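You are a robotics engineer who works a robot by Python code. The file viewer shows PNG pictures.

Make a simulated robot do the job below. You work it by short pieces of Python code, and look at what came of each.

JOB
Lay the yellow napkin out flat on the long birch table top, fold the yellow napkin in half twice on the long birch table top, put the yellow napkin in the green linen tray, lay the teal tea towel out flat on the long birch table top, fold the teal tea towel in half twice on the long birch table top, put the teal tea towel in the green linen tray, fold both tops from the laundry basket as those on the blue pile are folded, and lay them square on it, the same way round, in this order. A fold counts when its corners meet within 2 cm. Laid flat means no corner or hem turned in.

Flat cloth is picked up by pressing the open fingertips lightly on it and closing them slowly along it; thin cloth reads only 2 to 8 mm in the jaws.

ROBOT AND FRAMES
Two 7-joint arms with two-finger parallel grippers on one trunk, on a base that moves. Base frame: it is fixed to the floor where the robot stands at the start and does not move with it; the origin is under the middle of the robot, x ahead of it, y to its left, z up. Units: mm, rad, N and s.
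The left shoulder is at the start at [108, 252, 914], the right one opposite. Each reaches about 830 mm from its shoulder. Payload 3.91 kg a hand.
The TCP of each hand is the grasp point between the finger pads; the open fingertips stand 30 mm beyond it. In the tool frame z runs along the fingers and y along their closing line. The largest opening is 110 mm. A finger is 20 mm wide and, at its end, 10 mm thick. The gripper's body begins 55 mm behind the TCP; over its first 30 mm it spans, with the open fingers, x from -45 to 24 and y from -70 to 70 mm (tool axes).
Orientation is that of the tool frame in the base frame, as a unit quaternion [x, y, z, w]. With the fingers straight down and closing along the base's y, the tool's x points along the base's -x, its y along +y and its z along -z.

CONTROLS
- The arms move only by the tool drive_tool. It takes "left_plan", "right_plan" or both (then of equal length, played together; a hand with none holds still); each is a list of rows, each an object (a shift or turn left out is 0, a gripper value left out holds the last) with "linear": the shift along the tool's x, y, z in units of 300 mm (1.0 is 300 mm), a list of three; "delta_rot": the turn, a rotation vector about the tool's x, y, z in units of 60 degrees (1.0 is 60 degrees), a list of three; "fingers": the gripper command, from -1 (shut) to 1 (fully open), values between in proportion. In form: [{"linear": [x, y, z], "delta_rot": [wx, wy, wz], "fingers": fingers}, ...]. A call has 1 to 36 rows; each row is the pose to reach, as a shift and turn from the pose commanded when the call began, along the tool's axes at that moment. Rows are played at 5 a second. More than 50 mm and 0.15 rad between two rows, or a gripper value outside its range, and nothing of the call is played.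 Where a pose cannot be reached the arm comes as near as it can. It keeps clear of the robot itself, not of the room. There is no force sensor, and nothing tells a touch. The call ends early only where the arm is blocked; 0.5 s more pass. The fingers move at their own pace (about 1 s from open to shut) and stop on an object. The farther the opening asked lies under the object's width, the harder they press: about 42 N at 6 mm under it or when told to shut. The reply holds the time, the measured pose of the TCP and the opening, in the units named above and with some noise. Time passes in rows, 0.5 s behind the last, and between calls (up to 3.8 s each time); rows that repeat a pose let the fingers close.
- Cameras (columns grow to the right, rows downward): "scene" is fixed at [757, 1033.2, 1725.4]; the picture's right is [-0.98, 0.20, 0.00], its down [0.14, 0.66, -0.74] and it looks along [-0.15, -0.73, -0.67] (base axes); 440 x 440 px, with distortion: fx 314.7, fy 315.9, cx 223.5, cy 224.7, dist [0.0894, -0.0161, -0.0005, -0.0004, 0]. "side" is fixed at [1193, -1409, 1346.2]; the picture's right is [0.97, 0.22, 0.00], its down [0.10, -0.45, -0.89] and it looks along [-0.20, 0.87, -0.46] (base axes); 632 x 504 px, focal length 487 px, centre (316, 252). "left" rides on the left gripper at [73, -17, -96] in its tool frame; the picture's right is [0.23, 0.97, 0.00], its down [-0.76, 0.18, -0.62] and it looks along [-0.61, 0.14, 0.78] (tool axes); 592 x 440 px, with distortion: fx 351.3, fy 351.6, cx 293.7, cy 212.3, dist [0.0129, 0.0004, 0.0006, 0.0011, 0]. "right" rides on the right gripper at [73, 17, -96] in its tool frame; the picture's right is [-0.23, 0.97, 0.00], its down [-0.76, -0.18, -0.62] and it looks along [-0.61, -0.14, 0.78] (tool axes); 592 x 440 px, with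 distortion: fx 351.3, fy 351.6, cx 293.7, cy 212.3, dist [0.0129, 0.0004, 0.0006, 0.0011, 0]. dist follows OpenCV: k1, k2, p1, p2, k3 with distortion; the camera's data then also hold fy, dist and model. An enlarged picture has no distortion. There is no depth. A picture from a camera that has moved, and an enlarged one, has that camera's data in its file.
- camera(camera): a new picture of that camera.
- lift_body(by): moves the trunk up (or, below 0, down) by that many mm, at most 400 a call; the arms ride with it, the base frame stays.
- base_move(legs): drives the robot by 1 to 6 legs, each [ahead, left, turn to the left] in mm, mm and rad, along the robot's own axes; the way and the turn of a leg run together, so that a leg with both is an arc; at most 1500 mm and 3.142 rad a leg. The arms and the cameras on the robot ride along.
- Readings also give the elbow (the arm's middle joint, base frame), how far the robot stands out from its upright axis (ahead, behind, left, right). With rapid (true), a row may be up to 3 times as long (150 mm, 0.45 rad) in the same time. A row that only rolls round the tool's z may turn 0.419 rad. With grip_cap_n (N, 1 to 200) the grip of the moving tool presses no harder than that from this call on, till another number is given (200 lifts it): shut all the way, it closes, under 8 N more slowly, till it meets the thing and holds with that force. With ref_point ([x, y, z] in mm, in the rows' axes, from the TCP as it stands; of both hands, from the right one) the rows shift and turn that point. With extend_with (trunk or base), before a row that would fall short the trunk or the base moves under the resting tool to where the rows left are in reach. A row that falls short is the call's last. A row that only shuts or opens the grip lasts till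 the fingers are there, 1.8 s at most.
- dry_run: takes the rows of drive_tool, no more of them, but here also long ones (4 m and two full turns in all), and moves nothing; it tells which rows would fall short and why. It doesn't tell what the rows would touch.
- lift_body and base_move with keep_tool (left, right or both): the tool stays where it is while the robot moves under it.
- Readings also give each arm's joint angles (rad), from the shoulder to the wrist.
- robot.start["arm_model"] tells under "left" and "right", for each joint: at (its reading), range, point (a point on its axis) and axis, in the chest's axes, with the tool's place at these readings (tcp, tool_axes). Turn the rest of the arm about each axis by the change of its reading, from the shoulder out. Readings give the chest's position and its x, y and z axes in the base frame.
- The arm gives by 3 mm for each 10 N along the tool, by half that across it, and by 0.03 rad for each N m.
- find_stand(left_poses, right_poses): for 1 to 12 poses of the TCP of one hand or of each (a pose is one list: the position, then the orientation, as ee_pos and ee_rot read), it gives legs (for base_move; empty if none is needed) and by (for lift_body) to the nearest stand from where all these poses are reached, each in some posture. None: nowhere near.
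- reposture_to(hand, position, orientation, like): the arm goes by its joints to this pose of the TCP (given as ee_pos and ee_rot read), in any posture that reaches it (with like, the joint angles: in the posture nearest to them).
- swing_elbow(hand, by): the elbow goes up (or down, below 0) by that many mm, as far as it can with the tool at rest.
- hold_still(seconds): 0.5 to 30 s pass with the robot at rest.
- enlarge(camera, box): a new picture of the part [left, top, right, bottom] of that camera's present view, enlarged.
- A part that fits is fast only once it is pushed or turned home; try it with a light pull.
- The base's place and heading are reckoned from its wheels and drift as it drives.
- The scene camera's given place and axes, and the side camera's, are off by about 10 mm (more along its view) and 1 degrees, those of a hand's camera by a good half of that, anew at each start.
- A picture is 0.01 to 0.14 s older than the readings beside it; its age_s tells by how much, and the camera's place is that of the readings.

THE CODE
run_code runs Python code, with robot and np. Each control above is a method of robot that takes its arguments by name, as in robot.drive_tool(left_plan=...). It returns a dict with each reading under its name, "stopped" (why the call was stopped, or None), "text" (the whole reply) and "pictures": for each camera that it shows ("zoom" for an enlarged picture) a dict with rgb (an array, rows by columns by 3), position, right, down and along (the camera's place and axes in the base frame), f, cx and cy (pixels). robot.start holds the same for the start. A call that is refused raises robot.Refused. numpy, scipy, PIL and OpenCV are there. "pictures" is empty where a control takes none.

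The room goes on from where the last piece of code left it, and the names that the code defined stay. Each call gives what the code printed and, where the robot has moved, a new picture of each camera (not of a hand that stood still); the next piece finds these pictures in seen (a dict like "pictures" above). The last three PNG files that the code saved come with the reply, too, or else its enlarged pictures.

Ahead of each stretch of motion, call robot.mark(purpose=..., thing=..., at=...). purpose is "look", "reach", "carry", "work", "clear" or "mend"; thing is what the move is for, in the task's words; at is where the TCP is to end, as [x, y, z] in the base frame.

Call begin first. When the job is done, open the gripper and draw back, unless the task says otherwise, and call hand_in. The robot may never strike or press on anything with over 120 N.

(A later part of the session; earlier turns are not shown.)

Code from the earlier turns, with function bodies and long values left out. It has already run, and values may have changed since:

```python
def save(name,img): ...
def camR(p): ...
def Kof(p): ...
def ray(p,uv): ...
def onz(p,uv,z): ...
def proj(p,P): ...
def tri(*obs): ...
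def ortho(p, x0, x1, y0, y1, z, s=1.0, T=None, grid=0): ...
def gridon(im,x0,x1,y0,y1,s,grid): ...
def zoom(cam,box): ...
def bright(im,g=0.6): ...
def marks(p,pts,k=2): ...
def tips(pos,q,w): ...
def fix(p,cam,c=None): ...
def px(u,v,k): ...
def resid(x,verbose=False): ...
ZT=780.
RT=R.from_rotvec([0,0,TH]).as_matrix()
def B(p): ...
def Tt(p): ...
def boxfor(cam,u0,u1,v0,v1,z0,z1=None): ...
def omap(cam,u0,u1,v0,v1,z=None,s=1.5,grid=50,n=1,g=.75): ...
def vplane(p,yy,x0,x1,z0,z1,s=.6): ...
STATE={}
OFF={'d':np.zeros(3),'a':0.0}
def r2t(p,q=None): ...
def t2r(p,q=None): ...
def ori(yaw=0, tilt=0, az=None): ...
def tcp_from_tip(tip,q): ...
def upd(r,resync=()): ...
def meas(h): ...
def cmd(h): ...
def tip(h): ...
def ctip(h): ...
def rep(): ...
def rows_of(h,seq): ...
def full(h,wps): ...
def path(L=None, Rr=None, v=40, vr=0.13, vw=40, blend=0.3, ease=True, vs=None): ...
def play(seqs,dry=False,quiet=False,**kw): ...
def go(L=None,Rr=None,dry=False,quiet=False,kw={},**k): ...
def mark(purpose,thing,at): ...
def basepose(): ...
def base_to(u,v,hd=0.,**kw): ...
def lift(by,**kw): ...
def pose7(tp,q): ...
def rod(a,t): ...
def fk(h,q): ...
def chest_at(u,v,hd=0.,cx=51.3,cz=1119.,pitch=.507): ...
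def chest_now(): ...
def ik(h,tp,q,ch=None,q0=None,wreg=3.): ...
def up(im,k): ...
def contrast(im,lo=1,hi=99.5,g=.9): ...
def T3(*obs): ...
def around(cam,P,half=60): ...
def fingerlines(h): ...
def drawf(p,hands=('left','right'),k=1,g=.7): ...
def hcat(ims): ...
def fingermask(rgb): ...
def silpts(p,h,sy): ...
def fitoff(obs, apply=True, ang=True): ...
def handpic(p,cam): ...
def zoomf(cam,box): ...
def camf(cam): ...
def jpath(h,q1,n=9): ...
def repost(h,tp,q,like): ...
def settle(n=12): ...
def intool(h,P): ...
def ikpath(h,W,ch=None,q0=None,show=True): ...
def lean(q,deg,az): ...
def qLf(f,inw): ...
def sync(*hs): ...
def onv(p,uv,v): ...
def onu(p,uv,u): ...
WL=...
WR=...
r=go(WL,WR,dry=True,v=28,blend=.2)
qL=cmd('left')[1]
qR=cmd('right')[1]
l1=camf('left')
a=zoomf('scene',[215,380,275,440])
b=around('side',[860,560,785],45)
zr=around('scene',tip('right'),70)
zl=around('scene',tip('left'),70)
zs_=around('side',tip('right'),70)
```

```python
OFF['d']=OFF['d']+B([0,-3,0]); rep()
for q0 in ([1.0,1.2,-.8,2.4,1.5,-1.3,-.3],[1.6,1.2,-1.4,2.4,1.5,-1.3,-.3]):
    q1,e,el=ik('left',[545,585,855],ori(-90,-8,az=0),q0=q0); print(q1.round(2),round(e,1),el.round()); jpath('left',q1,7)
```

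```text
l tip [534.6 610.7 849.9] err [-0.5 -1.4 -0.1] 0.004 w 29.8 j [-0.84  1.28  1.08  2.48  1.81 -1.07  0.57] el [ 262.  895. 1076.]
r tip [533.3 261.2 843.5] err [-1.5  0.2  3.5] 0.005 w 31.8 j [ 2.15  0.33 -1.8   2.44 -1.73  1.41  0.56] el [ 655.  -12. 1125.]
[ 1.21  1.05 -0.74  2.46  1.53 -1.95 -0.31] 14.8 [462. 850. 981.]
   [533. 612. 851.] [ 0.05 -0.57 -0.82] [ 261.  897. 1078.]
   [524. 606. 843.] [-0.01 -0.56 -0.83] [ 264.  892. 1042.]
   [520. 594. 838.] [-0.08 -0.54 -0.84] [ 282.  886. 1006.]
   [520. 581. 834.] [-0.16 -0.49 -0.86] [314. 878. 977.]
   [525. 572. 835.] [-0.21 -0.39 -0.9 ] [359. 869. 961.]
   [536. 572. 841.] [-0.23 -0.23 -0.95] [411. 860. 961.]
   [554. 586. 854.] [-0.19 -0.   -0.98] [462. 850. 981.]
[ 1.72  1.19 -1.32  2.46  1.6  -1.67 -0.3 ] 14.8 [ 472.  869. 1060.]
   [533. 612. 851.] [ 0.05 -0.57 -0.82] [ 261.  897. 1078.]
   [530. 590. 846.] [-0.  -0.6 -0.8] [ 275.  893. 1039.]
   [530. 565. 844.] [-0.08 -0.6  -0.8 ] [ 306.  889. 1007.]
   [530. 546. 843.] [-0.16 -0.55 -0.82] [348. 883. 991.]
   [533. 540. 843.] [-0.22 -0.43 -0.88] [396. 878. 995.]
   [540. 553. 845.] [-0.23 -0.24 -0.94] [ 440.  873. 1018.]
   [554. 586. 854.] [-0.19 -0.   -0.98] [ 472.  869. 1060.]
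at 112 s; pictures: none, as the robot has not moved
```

```python
mark('reach','yellow napkin',[535,585,780])
lift(80,keep_tool='both'); rep()
q1,e,el=ik('left',[538,585,850],ori(-90,0),q0=[1.5,1.1,-1.3,2.3,1.5,-1.3,-.3]); print(q1.round(2),round(e,1),el.round()); jpath('left',q1,7)
```

```text
lift None [177.3, 394.0, 1203.7] [[0.8897, 0.3007, -0.3435], [-0.3202, 0.9474, 0.0], [0.3254, 0.11, 0.9391]] [-454.0, 60.0] [441.0, 280.0, 655.0, 403.0]
l tip [531.9 611.4 851.3] err [0. 0. 0.] 0.000 w 29.8 j [-0.96  1.5   0.7   2.29  1.72 -0.75  0.48] el [ 304.  905. 1168.]
r tip [532.7 259.2 843.1] err [0. 0. 0.] 0.000 w 31.8 j [ 1.88  0.31 -2.03  2.29 -1.97  1.27  0.49] el [ 629.   -8. 1170.]
[ 1.33  1.19 -1.46  2.46  1.1  -1.47 -0.29] 4.0 [ 432.  869. 1115.]
   [534. 612. 852.] [ 0.05 -0.57 -0.82] [ 306.  904. 1174.]
   [518. 611. 845.] [-0.   -0.53 -0.85] [ 297.  902. 1156.]
   [508. 600. 839.] [-0.05 -0.49 -0.87] [ 300.  899. 1132.]
   [505. 583. 835.] [-0.1  -0.43 -0.9 ] [ 318.  893. 1108.]
   [509. 570. 834.] [-0.12 -0.34 -0.93] [ 349.  886. 1094.]
   [520. 569. 838.] [-0.09 -0.19 -0.98] [ 390.  878. 1095.]
   [540. 585. 849.] [-0.01 -0.   -1.  ] [ 432.  869. 1115.]
at 114 s; pictures: scene, side
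```

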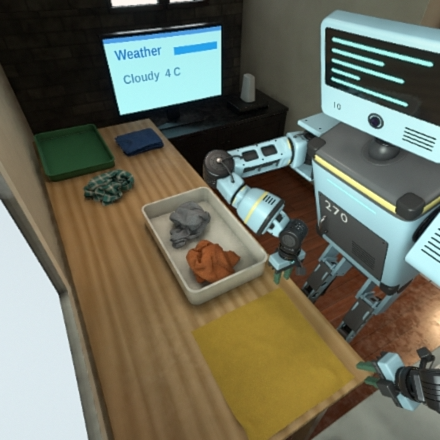

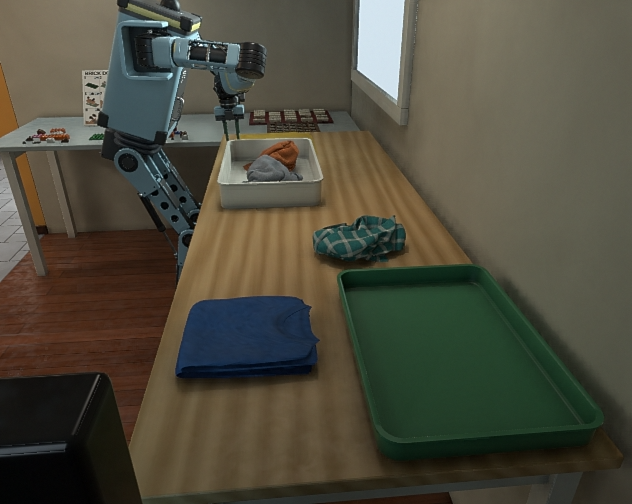

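```python
q1,e,el=ik('left',[538,585,840],ori(-90,4),q0=[1.5,1.1,-1.5,2.3,1.2,-1.3,-.3]); print(q1.round(2),round(e,1))
repost('left',[538,585,840],ori(-90,4),q1)
def hmap(h,u0,u1,v0,v1,z=None,s=4,grid=10):
    z=ZT+1.5 if z is None else z
    p=zoomf(h,boxfor(h,u0,u1,v0,v1,z)); return gridon(bright(ortho(p,u0,u1,v0,v1,z,s,T=RT),.8),u0,u1,v0,v1,s,grid)
save('a.png',hcat([hmap('left',490,590,540,640,grid=20),hmap('right',490,590,210,310,grid=20)]))
save('b.png',hcat([omap('scene',490,590,540,640,z=781.5,s=4,grid=20),omap('scene',490,590,210,310,z=781.5,s=4,grid=20)]))
```

```text
[ 1.4   1.25 -1.59  2.46  1.09 -1.32 -0.32] 0.0
None
l tip [537.  585.2 839.8] err [0. 0. 0.] 0.000 w 29.8 j [ 1.34  1.25 -1.53  2.45  1.09 -1.33 -0.33] el [ 415.  875. 1128.]
r tip [532.8 259.3 843.6] err [0.1 0.1 0.5] 0.001 w 31.8 j [ 1.87  0.31 -2.03  2.28 -1.97  1.27  0.49] el [ 630.   -7. 1170.]
at 119 s; pictures: scene, left, side, a.png, b.png
```

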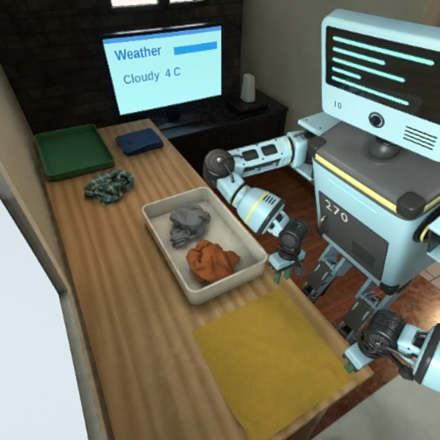

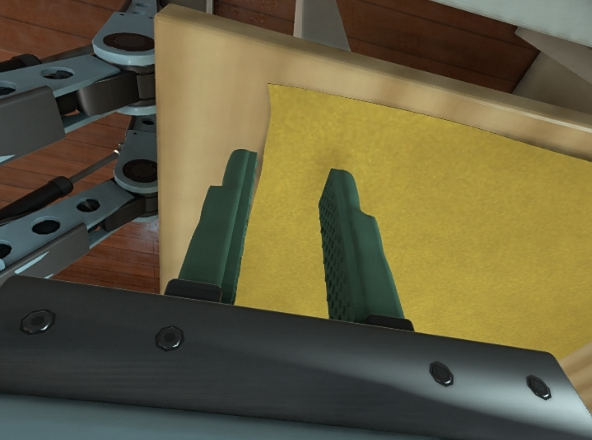

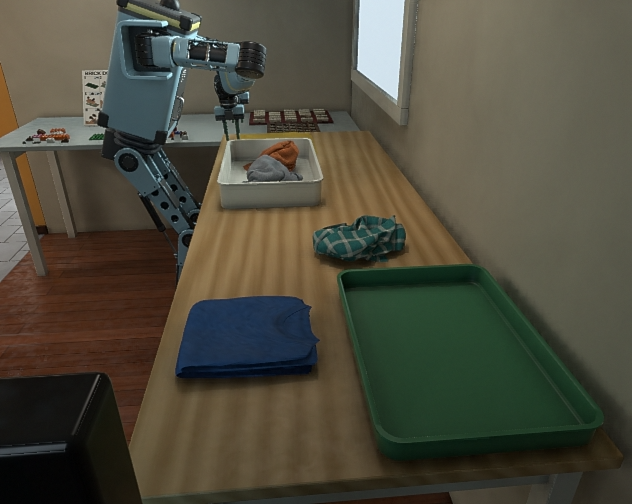

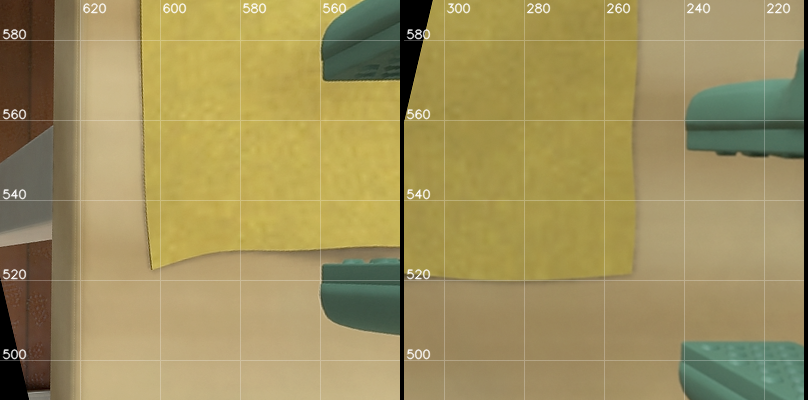

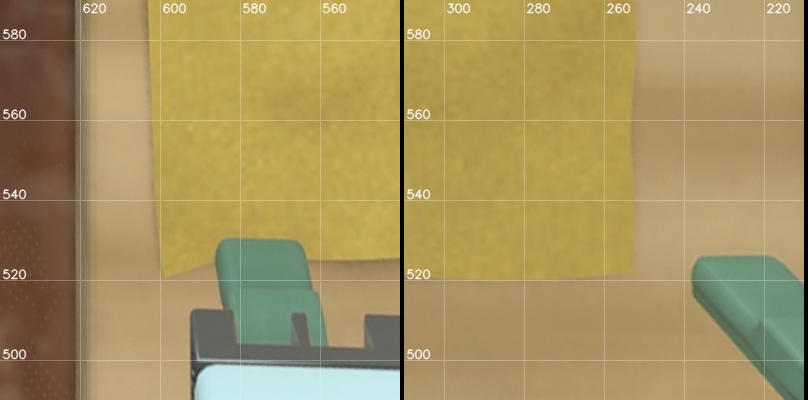

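```python
qP=ori(-90,0)
mark('reach','yellow napkin',[544,589,780])
go(L=[([544,589,800],qP,26),([544,589,779],qP,26)],Rr=[([539,266,800],qP,26),([539,266,779],qP,26)],vs=[25,10],blend=0,quiet=False)
go(L=[(None,None,0)],Rr=[(None,None,0)],vw=5,ease=False)
mark('work','yellow napkin',[560,589,830])
go(L=[([556,589,825],)],Rr=[([551,266,825],)],v=20)
save('a.png',hcat([up(bright(around(h,tip(h),45)['rgb']),1.1) for h in('left','right')]))
save('b.png',hcat([up(bright(around('scene',tip(h),55)['rgb']),1.4) for h in('left','right')]))
```

```text
l tip [545.4 588.8 781.4] err [ 1.3 -0.2  2.4] 0.003 w 24.1 j [ 1.24  1.14 -1.59  2.32  0.92 -1.32 -0.31] el [ 434.  864. 1094.]
r tip [538.3 268.8 781.5] err [-0.7  2.6  2.5] 0.007 w 24.1 j [ 1.74  0.29 -2.1   2.12 -2.04  1.18  0.4 ] el [ 625.    0. 1128.]
l tip [544.5 588.4 781.6] err [ 0.3 -0.6  2.6] 0.006 w 0.1 j [ 1.24  1.14 -1.59  2.32  0.92 -1.32 -0.31] el [ 432.  862. 1095.]
r tip [539.  268.8 781.6] err [-0.1  2.7  2.6] 0.004 w 0.0 j [ 1.74  0.28 -2.09  2.12 -2.04  1.19  0.4 ] el [ 627.   -0. 1127.]
l tip [557.3 588.6 827.7] err [ 1.2 -0.4  2.7] 0.006 w 0.1 j [ 1.36  1.17 -1.55  2.38  1.05 -1.4  -0.32] el [ 436.  868. 1115.]
r tip [551.8 266.6 824.3] err [ 0.8  0.5 -0.7] 0.003 w 0.0 j [ 1.85  0.31 -2.03  2.18 -1.92  1.22  0.38] el [ 631.   -8. 1160.]
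at 125 s; pictures: scene, right, left, side, a.png, b.png
```

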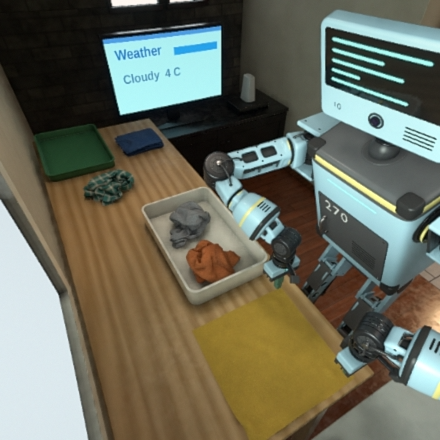

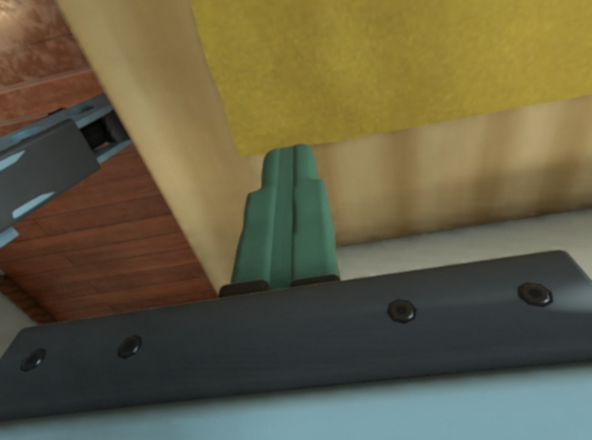

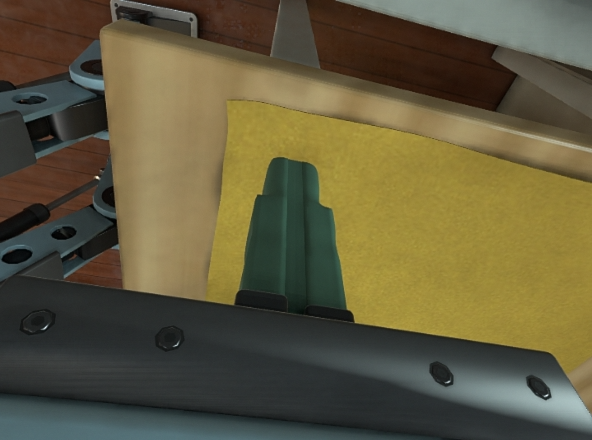

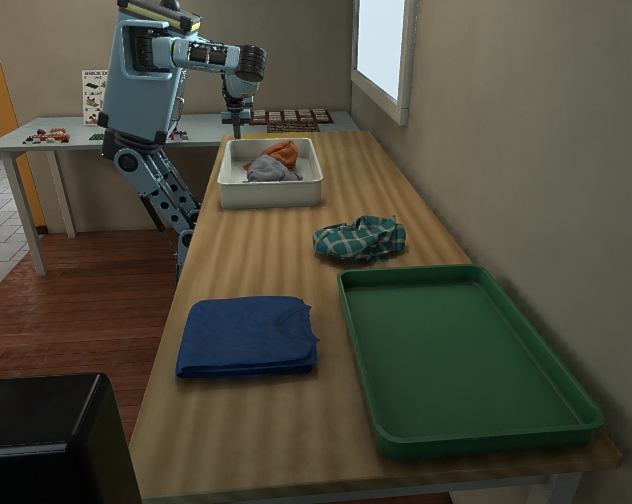

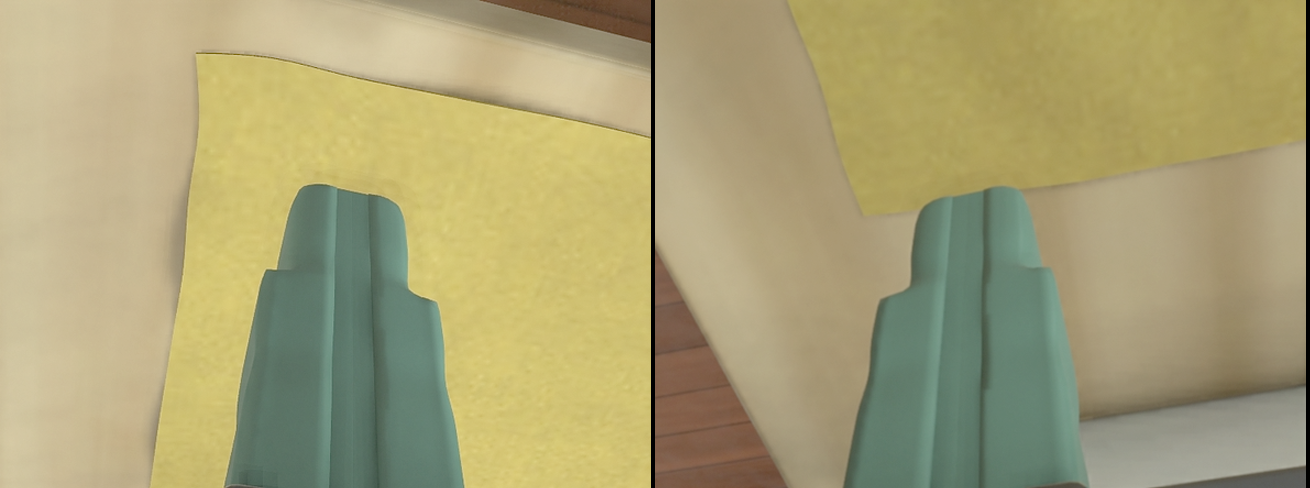

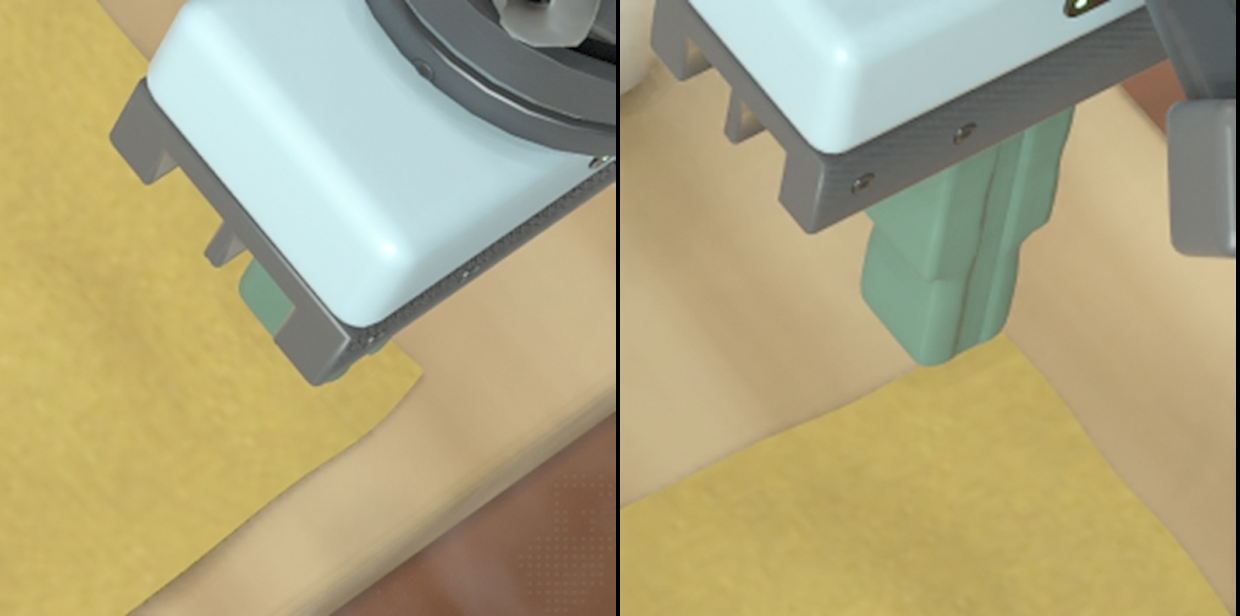

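```python
save('a.png',omap('scene',470,950,170,640,z=781,s=1.5))
save('b.png',hcat([hmap('left',490,610,540,640,grid=20),hmap('right',490,610,210,310,grid=20)]))
```

```text
at 125 s; pictures: a.png, b.png
```

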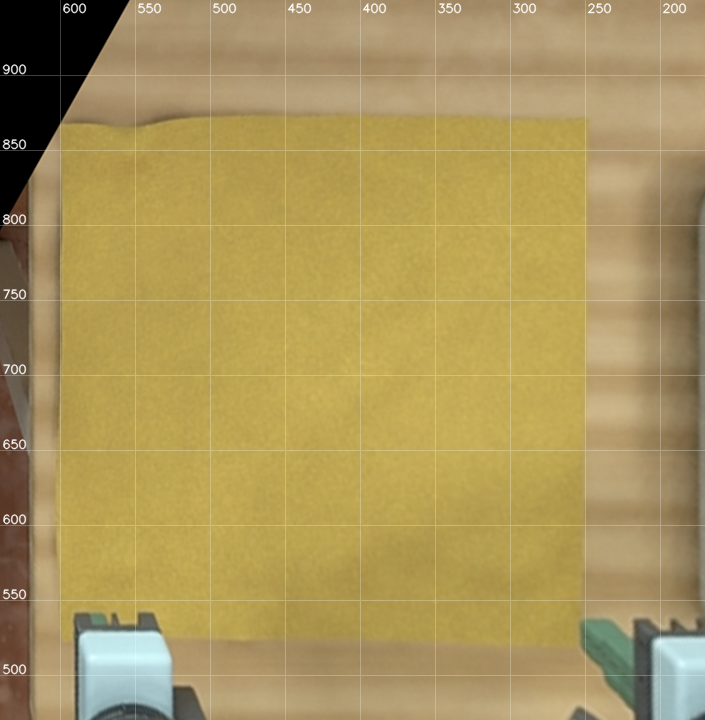

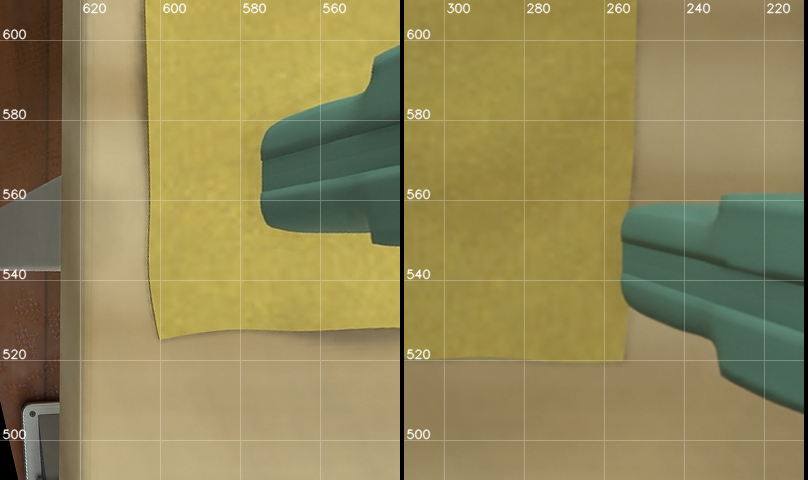

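```python
qP=ori(0,0)
mark('mend','yellow napkin',[539,570,780])
go(L=[([540,570,805],qP,50),([539,570,778],qP,50)],Rr=[([533,285,805],qP,50),([532,285,778],qP,50)],vs=[25,10],blend=0)
go(L=[([539,558,778],None,26)],Rr=[([532,297,778],None,26)],vw=4,ease=False,blend=0)
save('a.png',hcat([up(bright(around(h,tip(h),50)['rgb']),1.2) for h in('left','right')]))
```

```text
l tip [540.7 570.  780.8] err [ 1.7 -0.   2.8] 0.002 w 49.6 j [ 1.1   1.09 -1.42  2.34  0.89 -1.42  1.27] el [ 427.  854. 1065.]
r tip [532.8 285.9 781.9] err [0.7 0.8 3.9] 0.006 w 49.7 j [ 1.92  0.1  -2.26  2.1  -1.96  0.99 -1.02] el [ 638.   56. 1176.]
l tip [540.1 559.4 781.3] err [0.8 1.4 3.3] 0.010 w 24.7 j [ 1.12  1.05 -1.45  2.34  0.87 -1.43  1.31] el [ 441.  846. 1062.]
r tip [533.1 296.8 781.4] err [ 0.9 -0.3  3.4] 0.007 w 24.6 j [ 1.91  0.07 -2.24  2.07 -1.95  1.   -1.02] el [ 638.   65. 1174.]
at 130 s; pictures: scene, right, left, side, a.png
```

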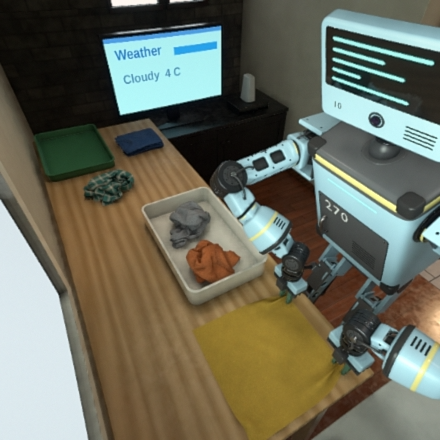

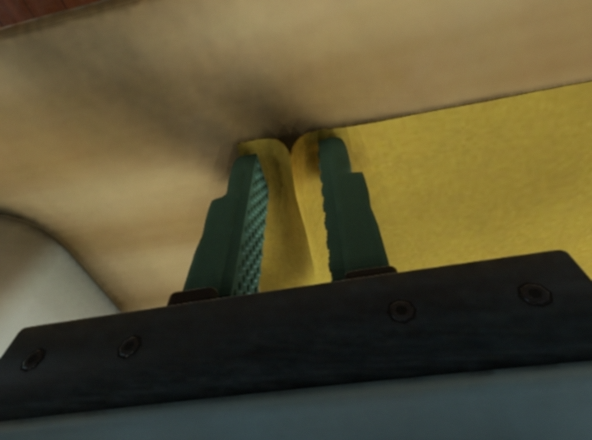

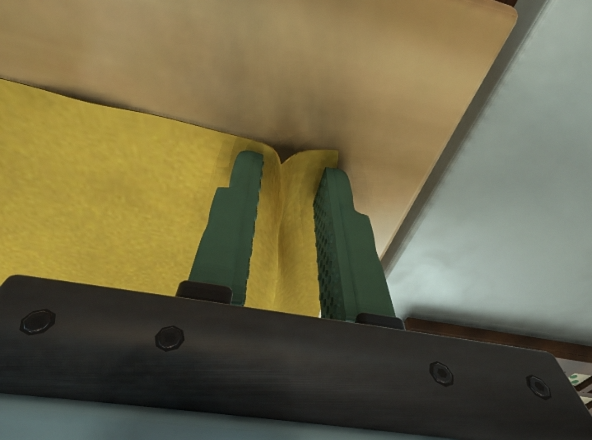

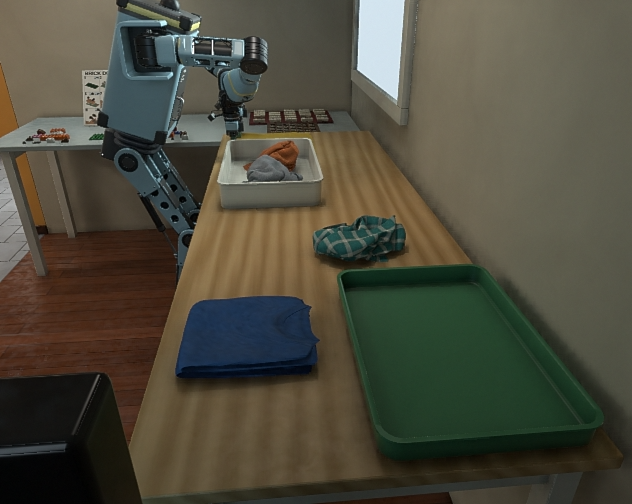

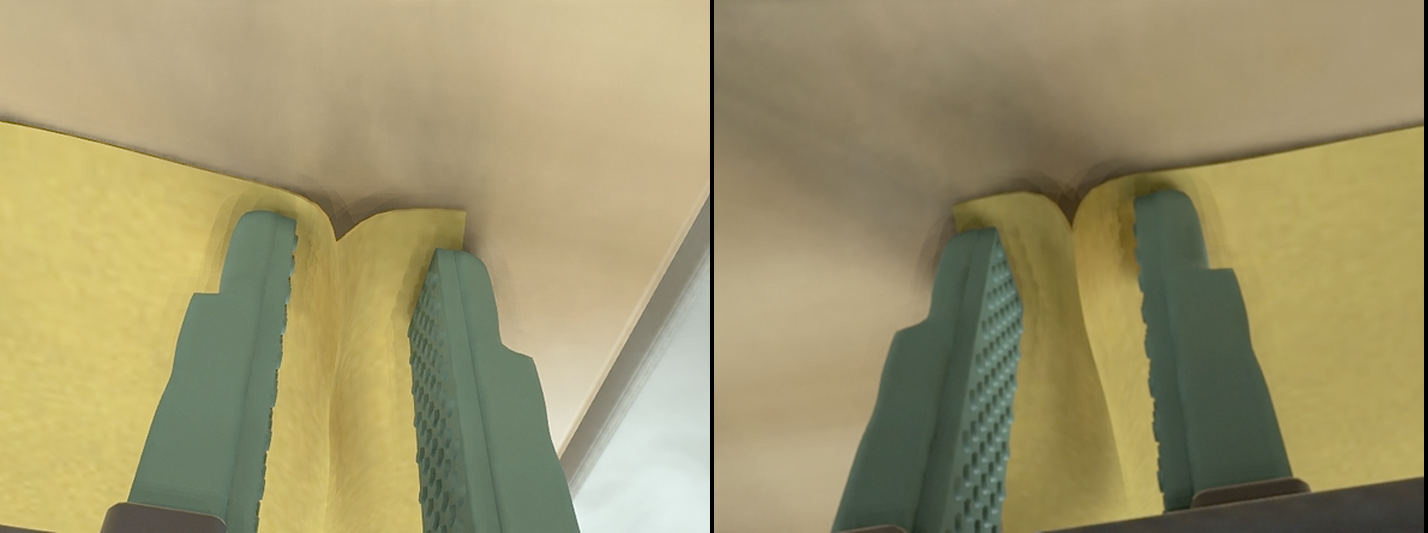

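```python
go(L=[([539,546,778.5],None,0)],Rr=[([532,309,778.5],None,0)],vw=5,ease=False,blend=0)
if min(STATE['left_grip_width'],STATE['right_grip_width'])>1:
    mark('work','yellow napkin',[835,546,800])
    WL=[([548,546,830],ori(0,0)),([600,546,895],ori(0,0)),([690,546,920],ori(0,-3)),([780,546,875],ori(0,-8)),([825,546,815],ori(0,-10))]
    WR=[([543,309,830],ori(0,0)),([597,309,895],ori(0,0)),([690,309,920],ori(0,0)),([780,309,875],ori(0,-3)),([827,309,815],ori(0,-3))]
    r=go(WL,WR,dry=True,v=28)
    if 'every row' in r['text']: go(WL,WR,v=28)
```

```text
l tip [540.9 546.6 781.4] err [1.7 0.6 2.9] 0.006 w 2.5 j [ 1.12  1.   -1.45  2.33  0.87 -1.46  1.34] el [ 447.  837. 1054.]
r tip [531.8 309.1 781.1] err [-0.3  0.1  2.6] 0.005 w 2.3 j [ 1.9   0.04 -2.22  2.04 -1.92  1.01 -1.03] el [ 641.   76. 1174.]
dry 16 rows: every row is in reach
l tip [825.2 546.2 816.2] err [0.1 0.2 1.3] 0.003 w 2.4 j [ 1.5   0.45 -1.31  1.06  1.3  -1.6   0.58] el [ 592.  687. 1080.]
r tip [828.1 310.9 816.7] err [1.  1.7 1.7] 0.009 w 2.3 j [ 1.8  -0.04 -1.97  0.85 -1.35  1.22 -2.28] el [ 633.  105. 1146.]
at 135 s; pictures: scene, right, left, side
```

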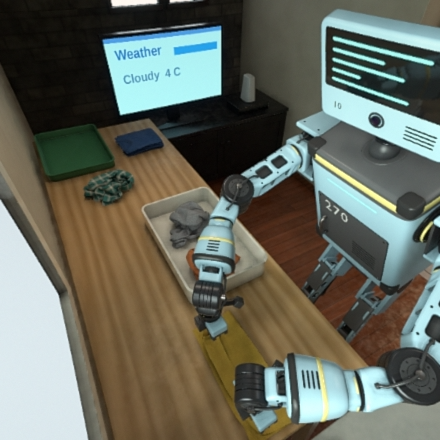

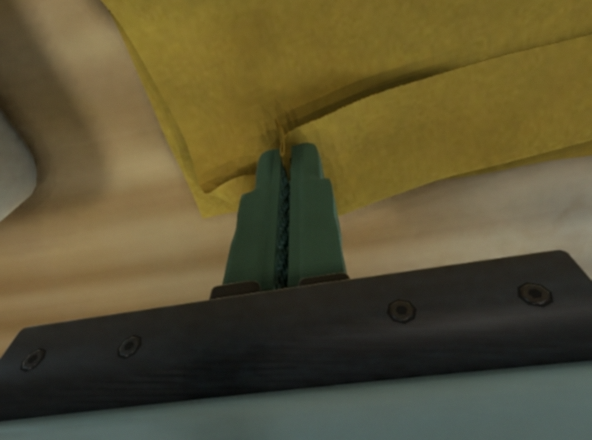

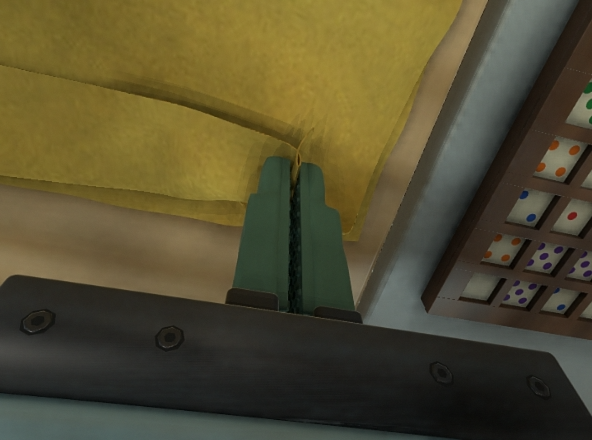

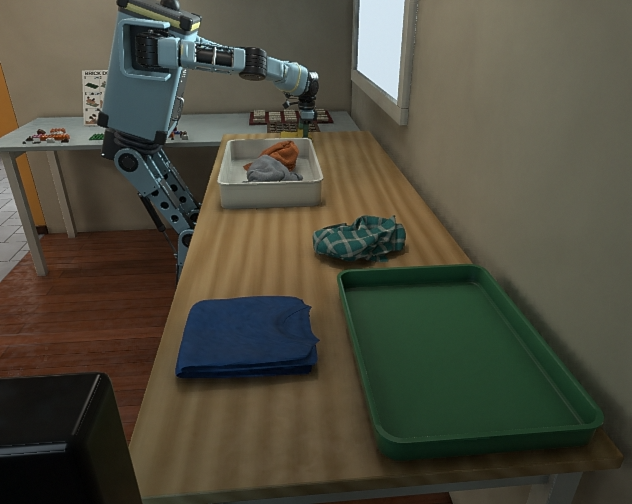

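```python
save('a.png',omap('scene',600,950,200,640,z=783,s=2))
save('b.png',hcat([up(bright(around('side',[800,420,810],110)['rgb']),1.3),up(bright(camf('right')['rgb']),1.2)]))
```

```text
at 135 s; pictures: a.png, b.png
```

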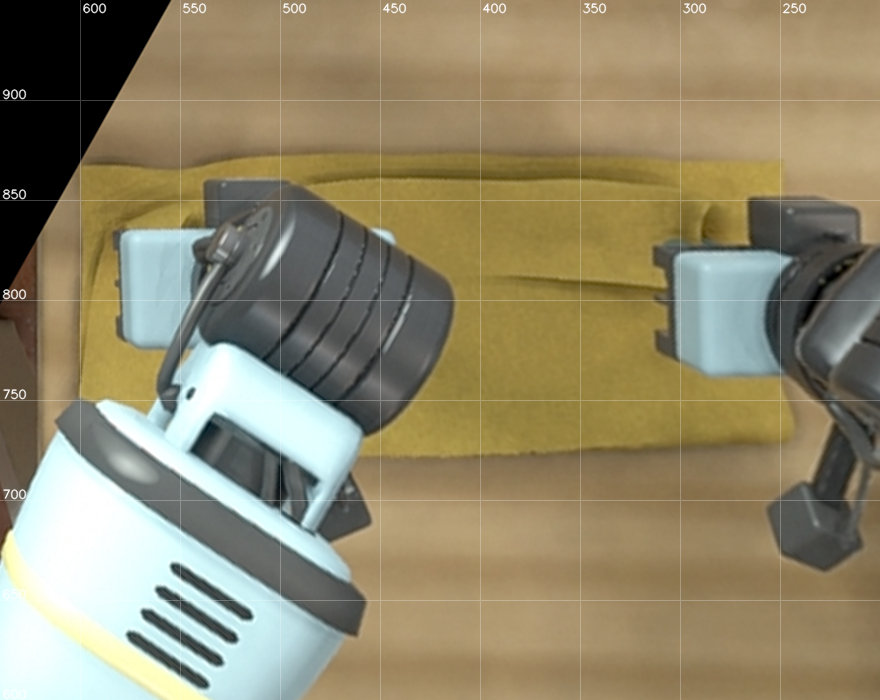

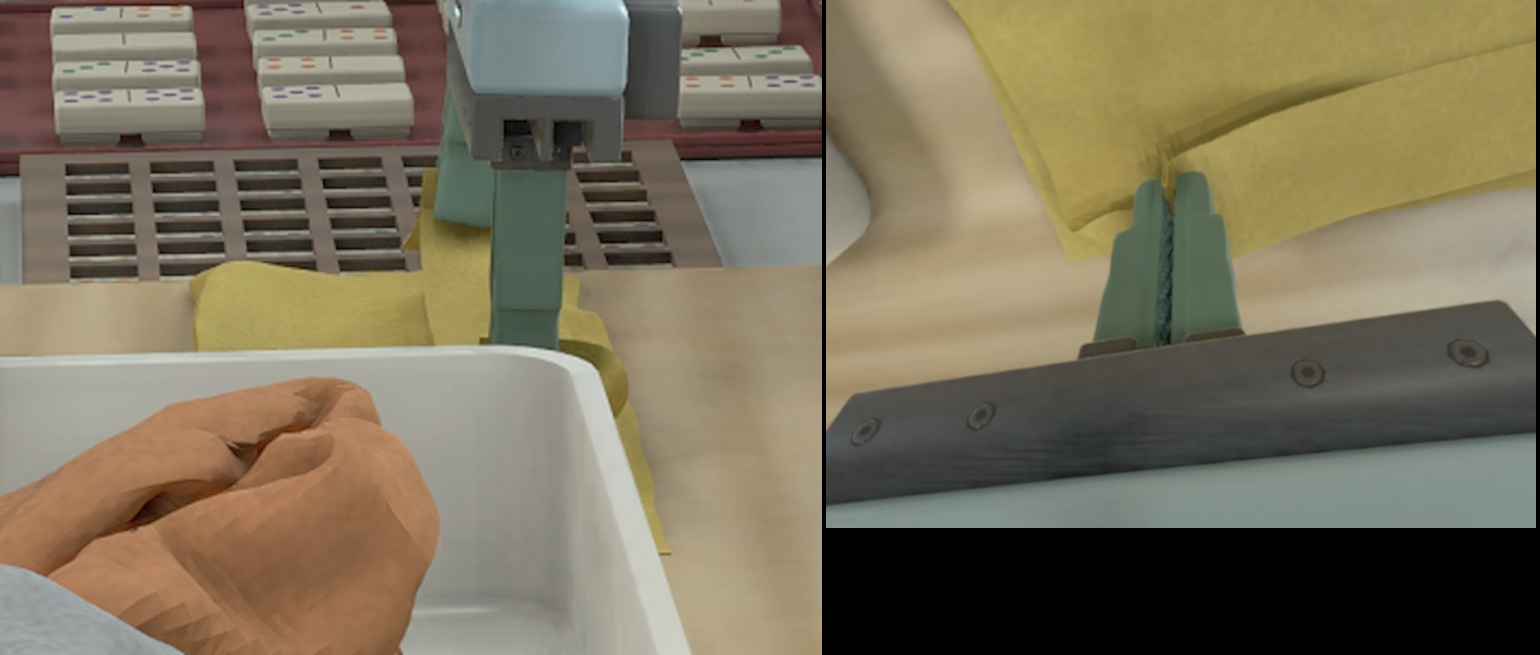

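```python
WL=[([790,546,870],ori(0,-15)),([748,546,890],ori(0,-28)),([770,546,858],ori(0,-28))]
WR=[([790,309,870],ori(0,-8)),([745,309,890],ori(0,-22)),([767,309,858],ori(0,-20))]
r=go(WL,WR,dry=True,v=25,blend=.15)
if 'every row' in r['text']:
    mark('mend','yellow napkin',[770,546,858]); go(WL,WR,v=25,blend=.15)
    save('a.png',omap('scene',600,950,200,640,z=786,s=2))
    save('b.png',hcat([up(bright(around('side',[770,420,830],110)['rgb']),1.3),up(bright(camf('right')['rgb']),1.2)]))
```

```text
dry 8 rows: every row is in reach
l tip [768.1 545.9 858.2] err [-1.9 -0.   0.2] 0.003 w 2.4 j [ 1.6   0.45 -1.42  1.03  1.59 -1.84  0.6 ] el [ 600.  688. 1103.]
r tip [769.5 312.  856.5] err [ 2.5  3.1 -1.5] 0.003 w 2.3 j [ 1.83 -0.02 -1.92  0.88 -1.14  1.48 -2.3 ] el [ 633.  104. 1157.]
at 137 s; pictures: scene, right, left, side, a.png, b.png
```

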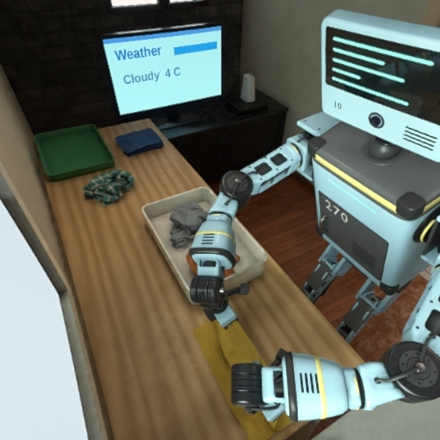

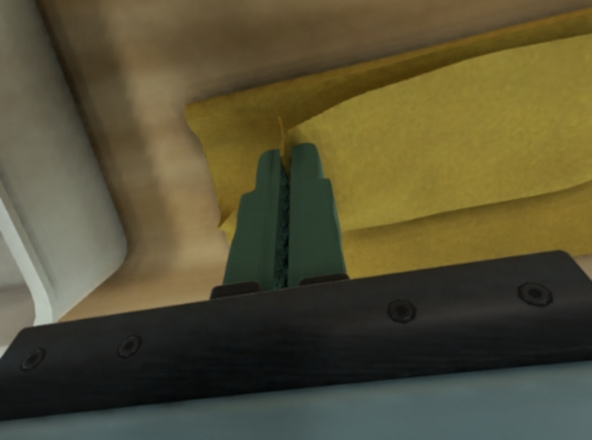

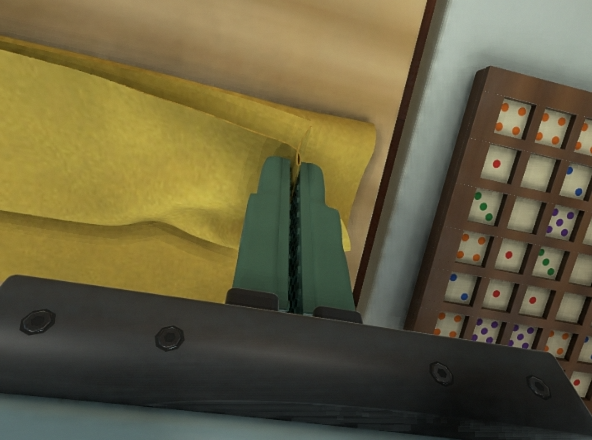

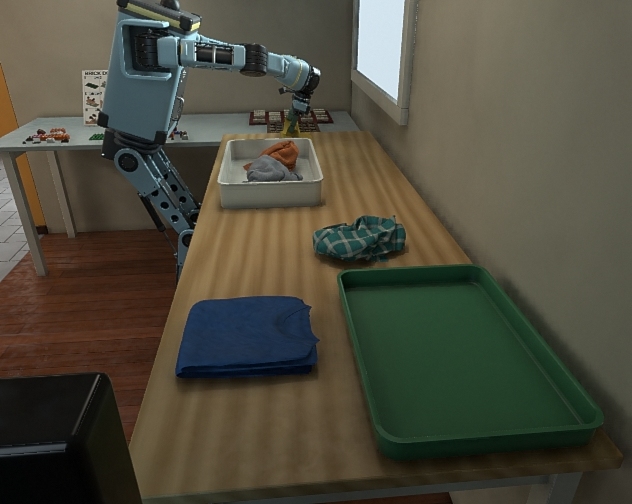

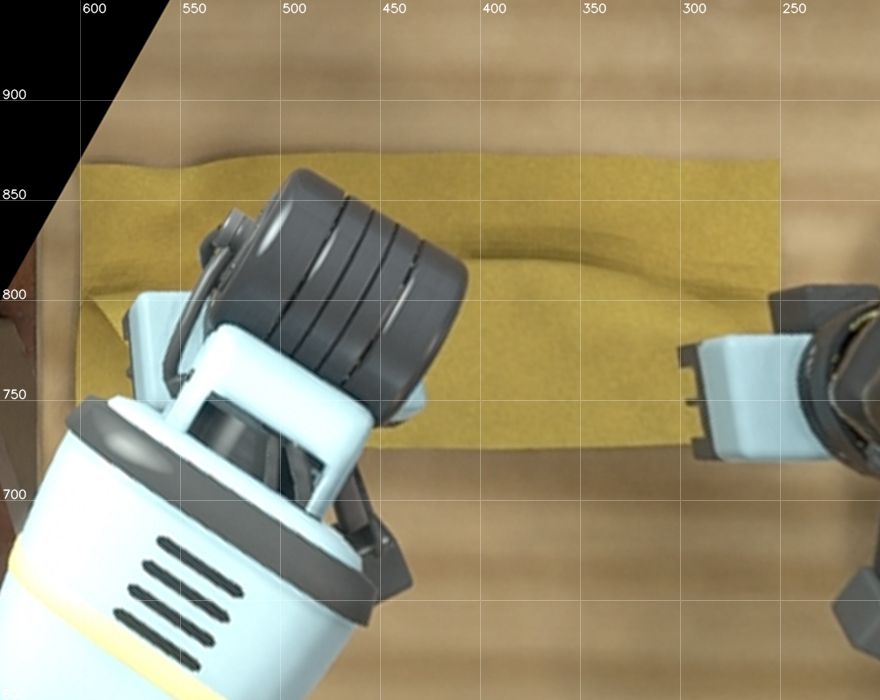

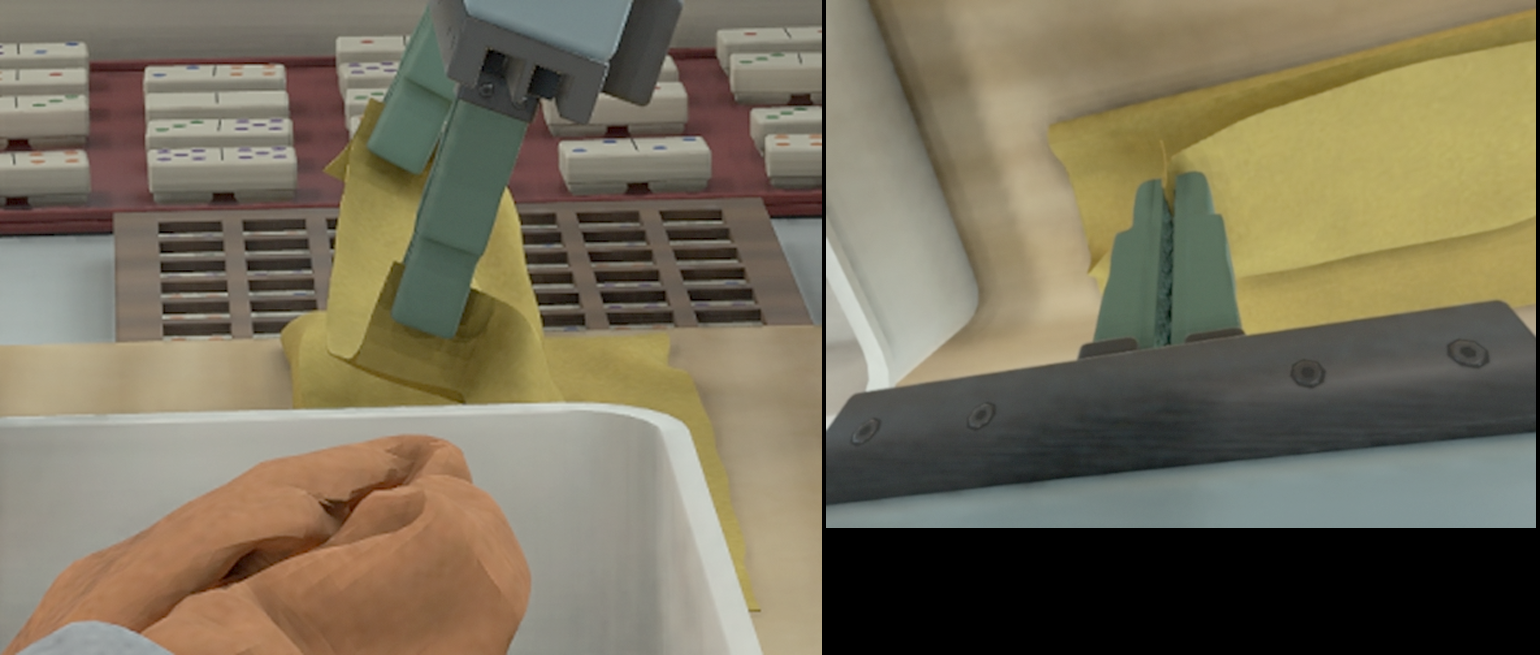

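```python
WL=[([745,546,915],ori(0,-22)),([690,546,955],ori(0,-15)),([600,546,940],ori(0,-10)),([545,546,920],ori(0,-12))]
WR=[([743,309,915],ori(0,-18)),([688,309,955],ori(0,-15)),([600,309,940],ori(0,-10)),([542,309,920],ori(0,-12))]
WL2=[([600,546,925],ori(0,-30)),([670,546,880],ori(0,-50)),([710,546,815],ori(0,-58))]
WR2=[([600,309,925],ori(0,-30)),([670,309,880],ori(0,-50)),([710,309,815],ori(0,-58))]
r=go(WL+WL2,WR+WR2,dry=True,v=28)
r=go(WL,WR,dry=True,v=28)
if 'every row' in r['text']:
    go(WL,WR,v=28,blend=.2)
    save('a.png',omap('scene',480,900,200,640,z=782,s=1.8))
    save('b.png',up(bright(around('side',[620,420,860],130)['rgb']),1.3))
```

```text
dry 20 rows: left hand would fall short: row 20 (row 20: joint 3, 6 at its end (1 is at the shoulder); short by 7.0 mm and 0.017 rad; the last pose is in reach with the trunk moved by -100.0 mm; with extend_with the robot looks for a place from which the rows are in reach)
right hand would fall short: row 18, 19, 20 (row 18: joint 6 at its end (1 is at the shoulder); short by 5.0 mm and 0.0 rad; the last pose is in reach with the trunk moved by -100.0 mm; with extend_with the robot looks for a place from which the rows are in reach)
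dry 12 rows: every row is in reach
l tip [542.8 546.5 920.2] err [-2.2  0.5  0.3] 0.004 w 2.4 j [ 1.61  1.03 -1.46  2.39  1.55 -1.63  1.35] el [ 491.  838. 1139.]
r tip [539.9 308.8 920. ] err [-2.3 -0.4  0.1] 0.008 w 2.3 j [ 2.13  0.21 -1.96  2.08 -1.34  1.12 -1.39] el [ 633.   26. 1253.]
at 140 s; pictures: scene, right, left, side, a.png, b.png
```

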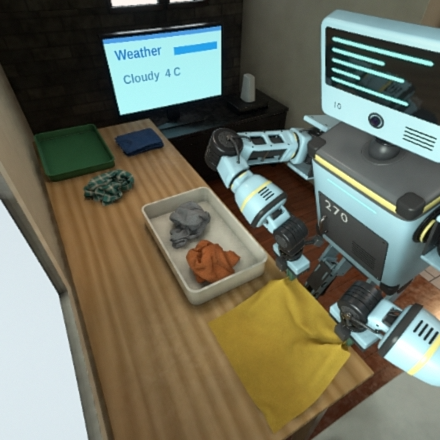

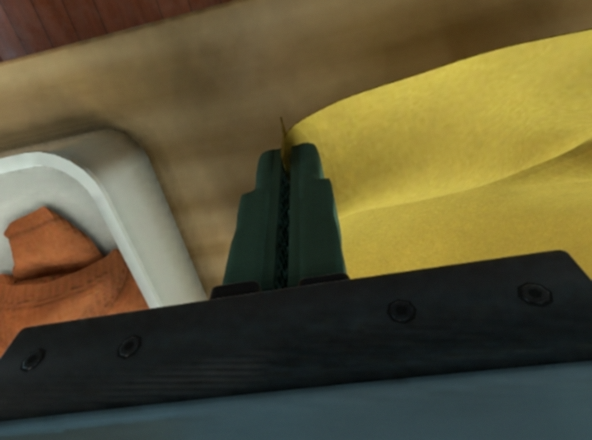

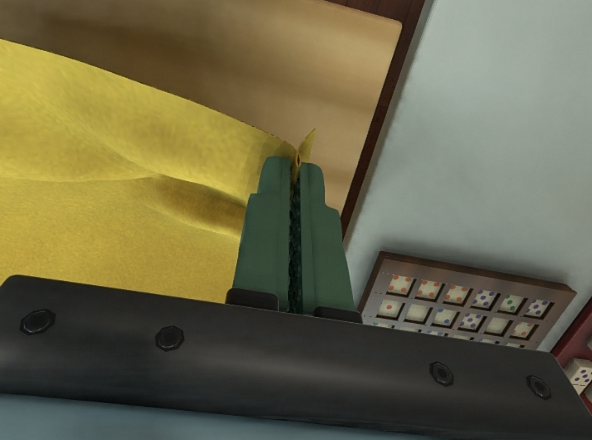

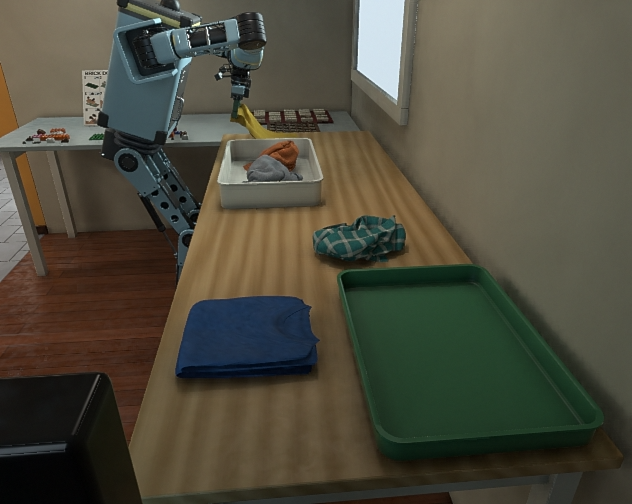

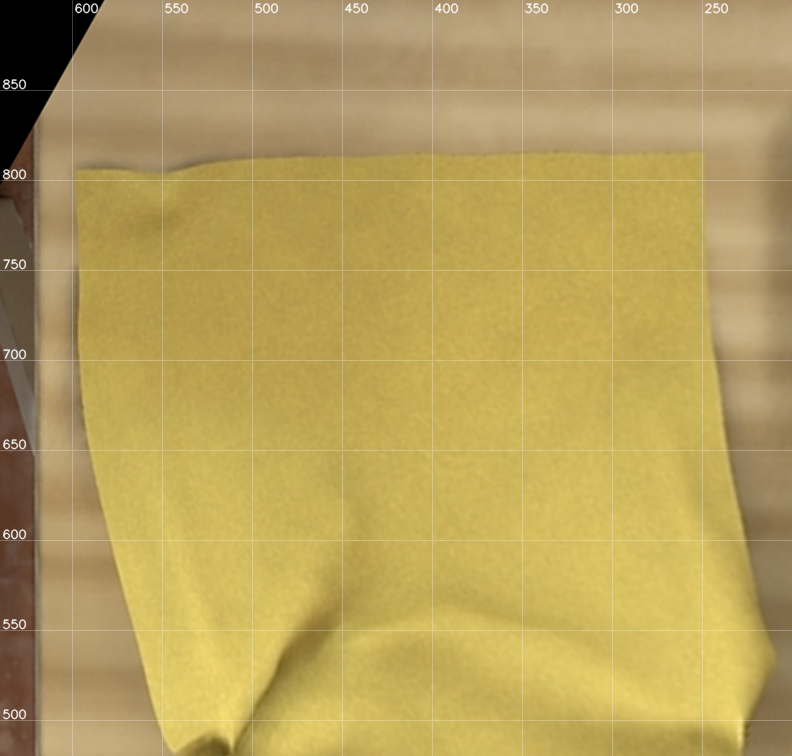

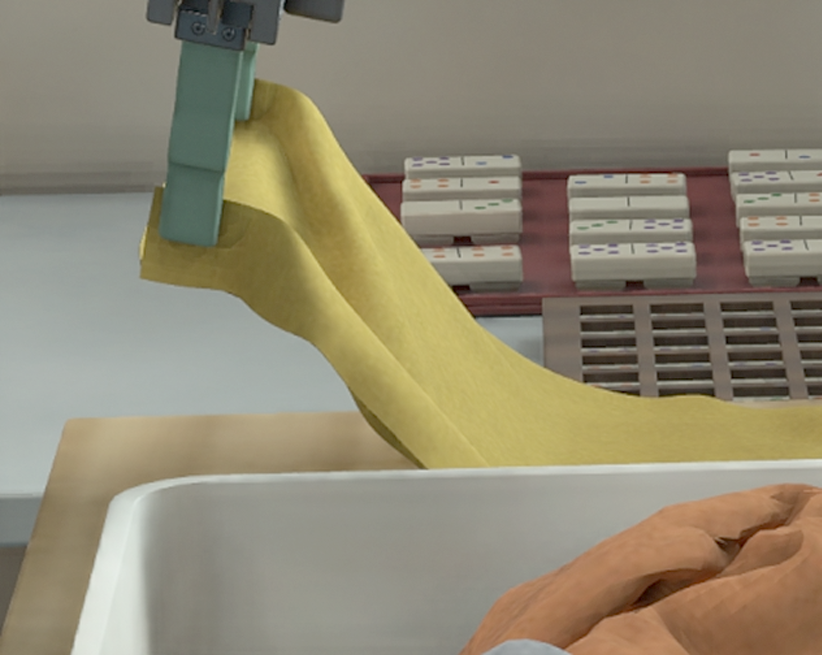

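```python
for tl in (48,44,40,36):
    WL2=[([605,546,925],ori(0,-25)),([672,546,888],ori(0,-38)),([712,546,832],ori(0,-tl-4))]
    WR2=[([608,309,925],ori(0,-25)),([677,309,888],ori(0,-36)),([718,309,832],ori(0,-tl))]
    r=go(WL2,WR2,dry=True,v=25,blend=.2)
    if 'every row' in r['text']: break
if 'every row' in r['text']:
    mark('work','yellow napkin',[718,309,832]); go(WL2,WR2,v=25,blend=.2)
    save('a.png',omap('scene',560,900,200,640,z=786,s=1.8))
    save('b.png',hcat([up(bright(around('side',[720,420,830],110)['rgb']),1.2),hmap('right',580,830,220,470,z=786,s=2.4,grid=50)]))
```

```text
dry 11 rows: right hand would fall short: row 10, 11 (row 10: the arm is stretched; short by 4.0 mm and 0.017 rad; the last pose is in reach with the trunk moved by -150.0 mm; with extend_with the robot looks for a place from which the rows are in reach)
dry 11 rows: right hand would fall short: row 11 (row 11: the arm is stretched; short by 6.0 mm and 0.017 rad; the last pose is in reach with the trunk moved by -150.0 mm; with extend_with the robot looks for a place from which the rows are in reach)
dry 11 rows: every row is in reach
l tip [714.5 547.7 832.6] err [2.4 1.9 0.6] 0.008 w 2.4 j [ 1.61  0.4  -1.67  0.93  1.87 -1.88  0.55] el [ 608.  677. 1096.]
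r tip [717.9 310.9 832.2] err [-0.   1.8  0.1] 0.007 w 2.3 j [ 1.67 -0.17 -1.93  0.49 -0.98  1.76 -2.5 ] el [ 616.  151. 1106.]
at 143 s; pictures: scene, right, left, side, a.png, b.png
```

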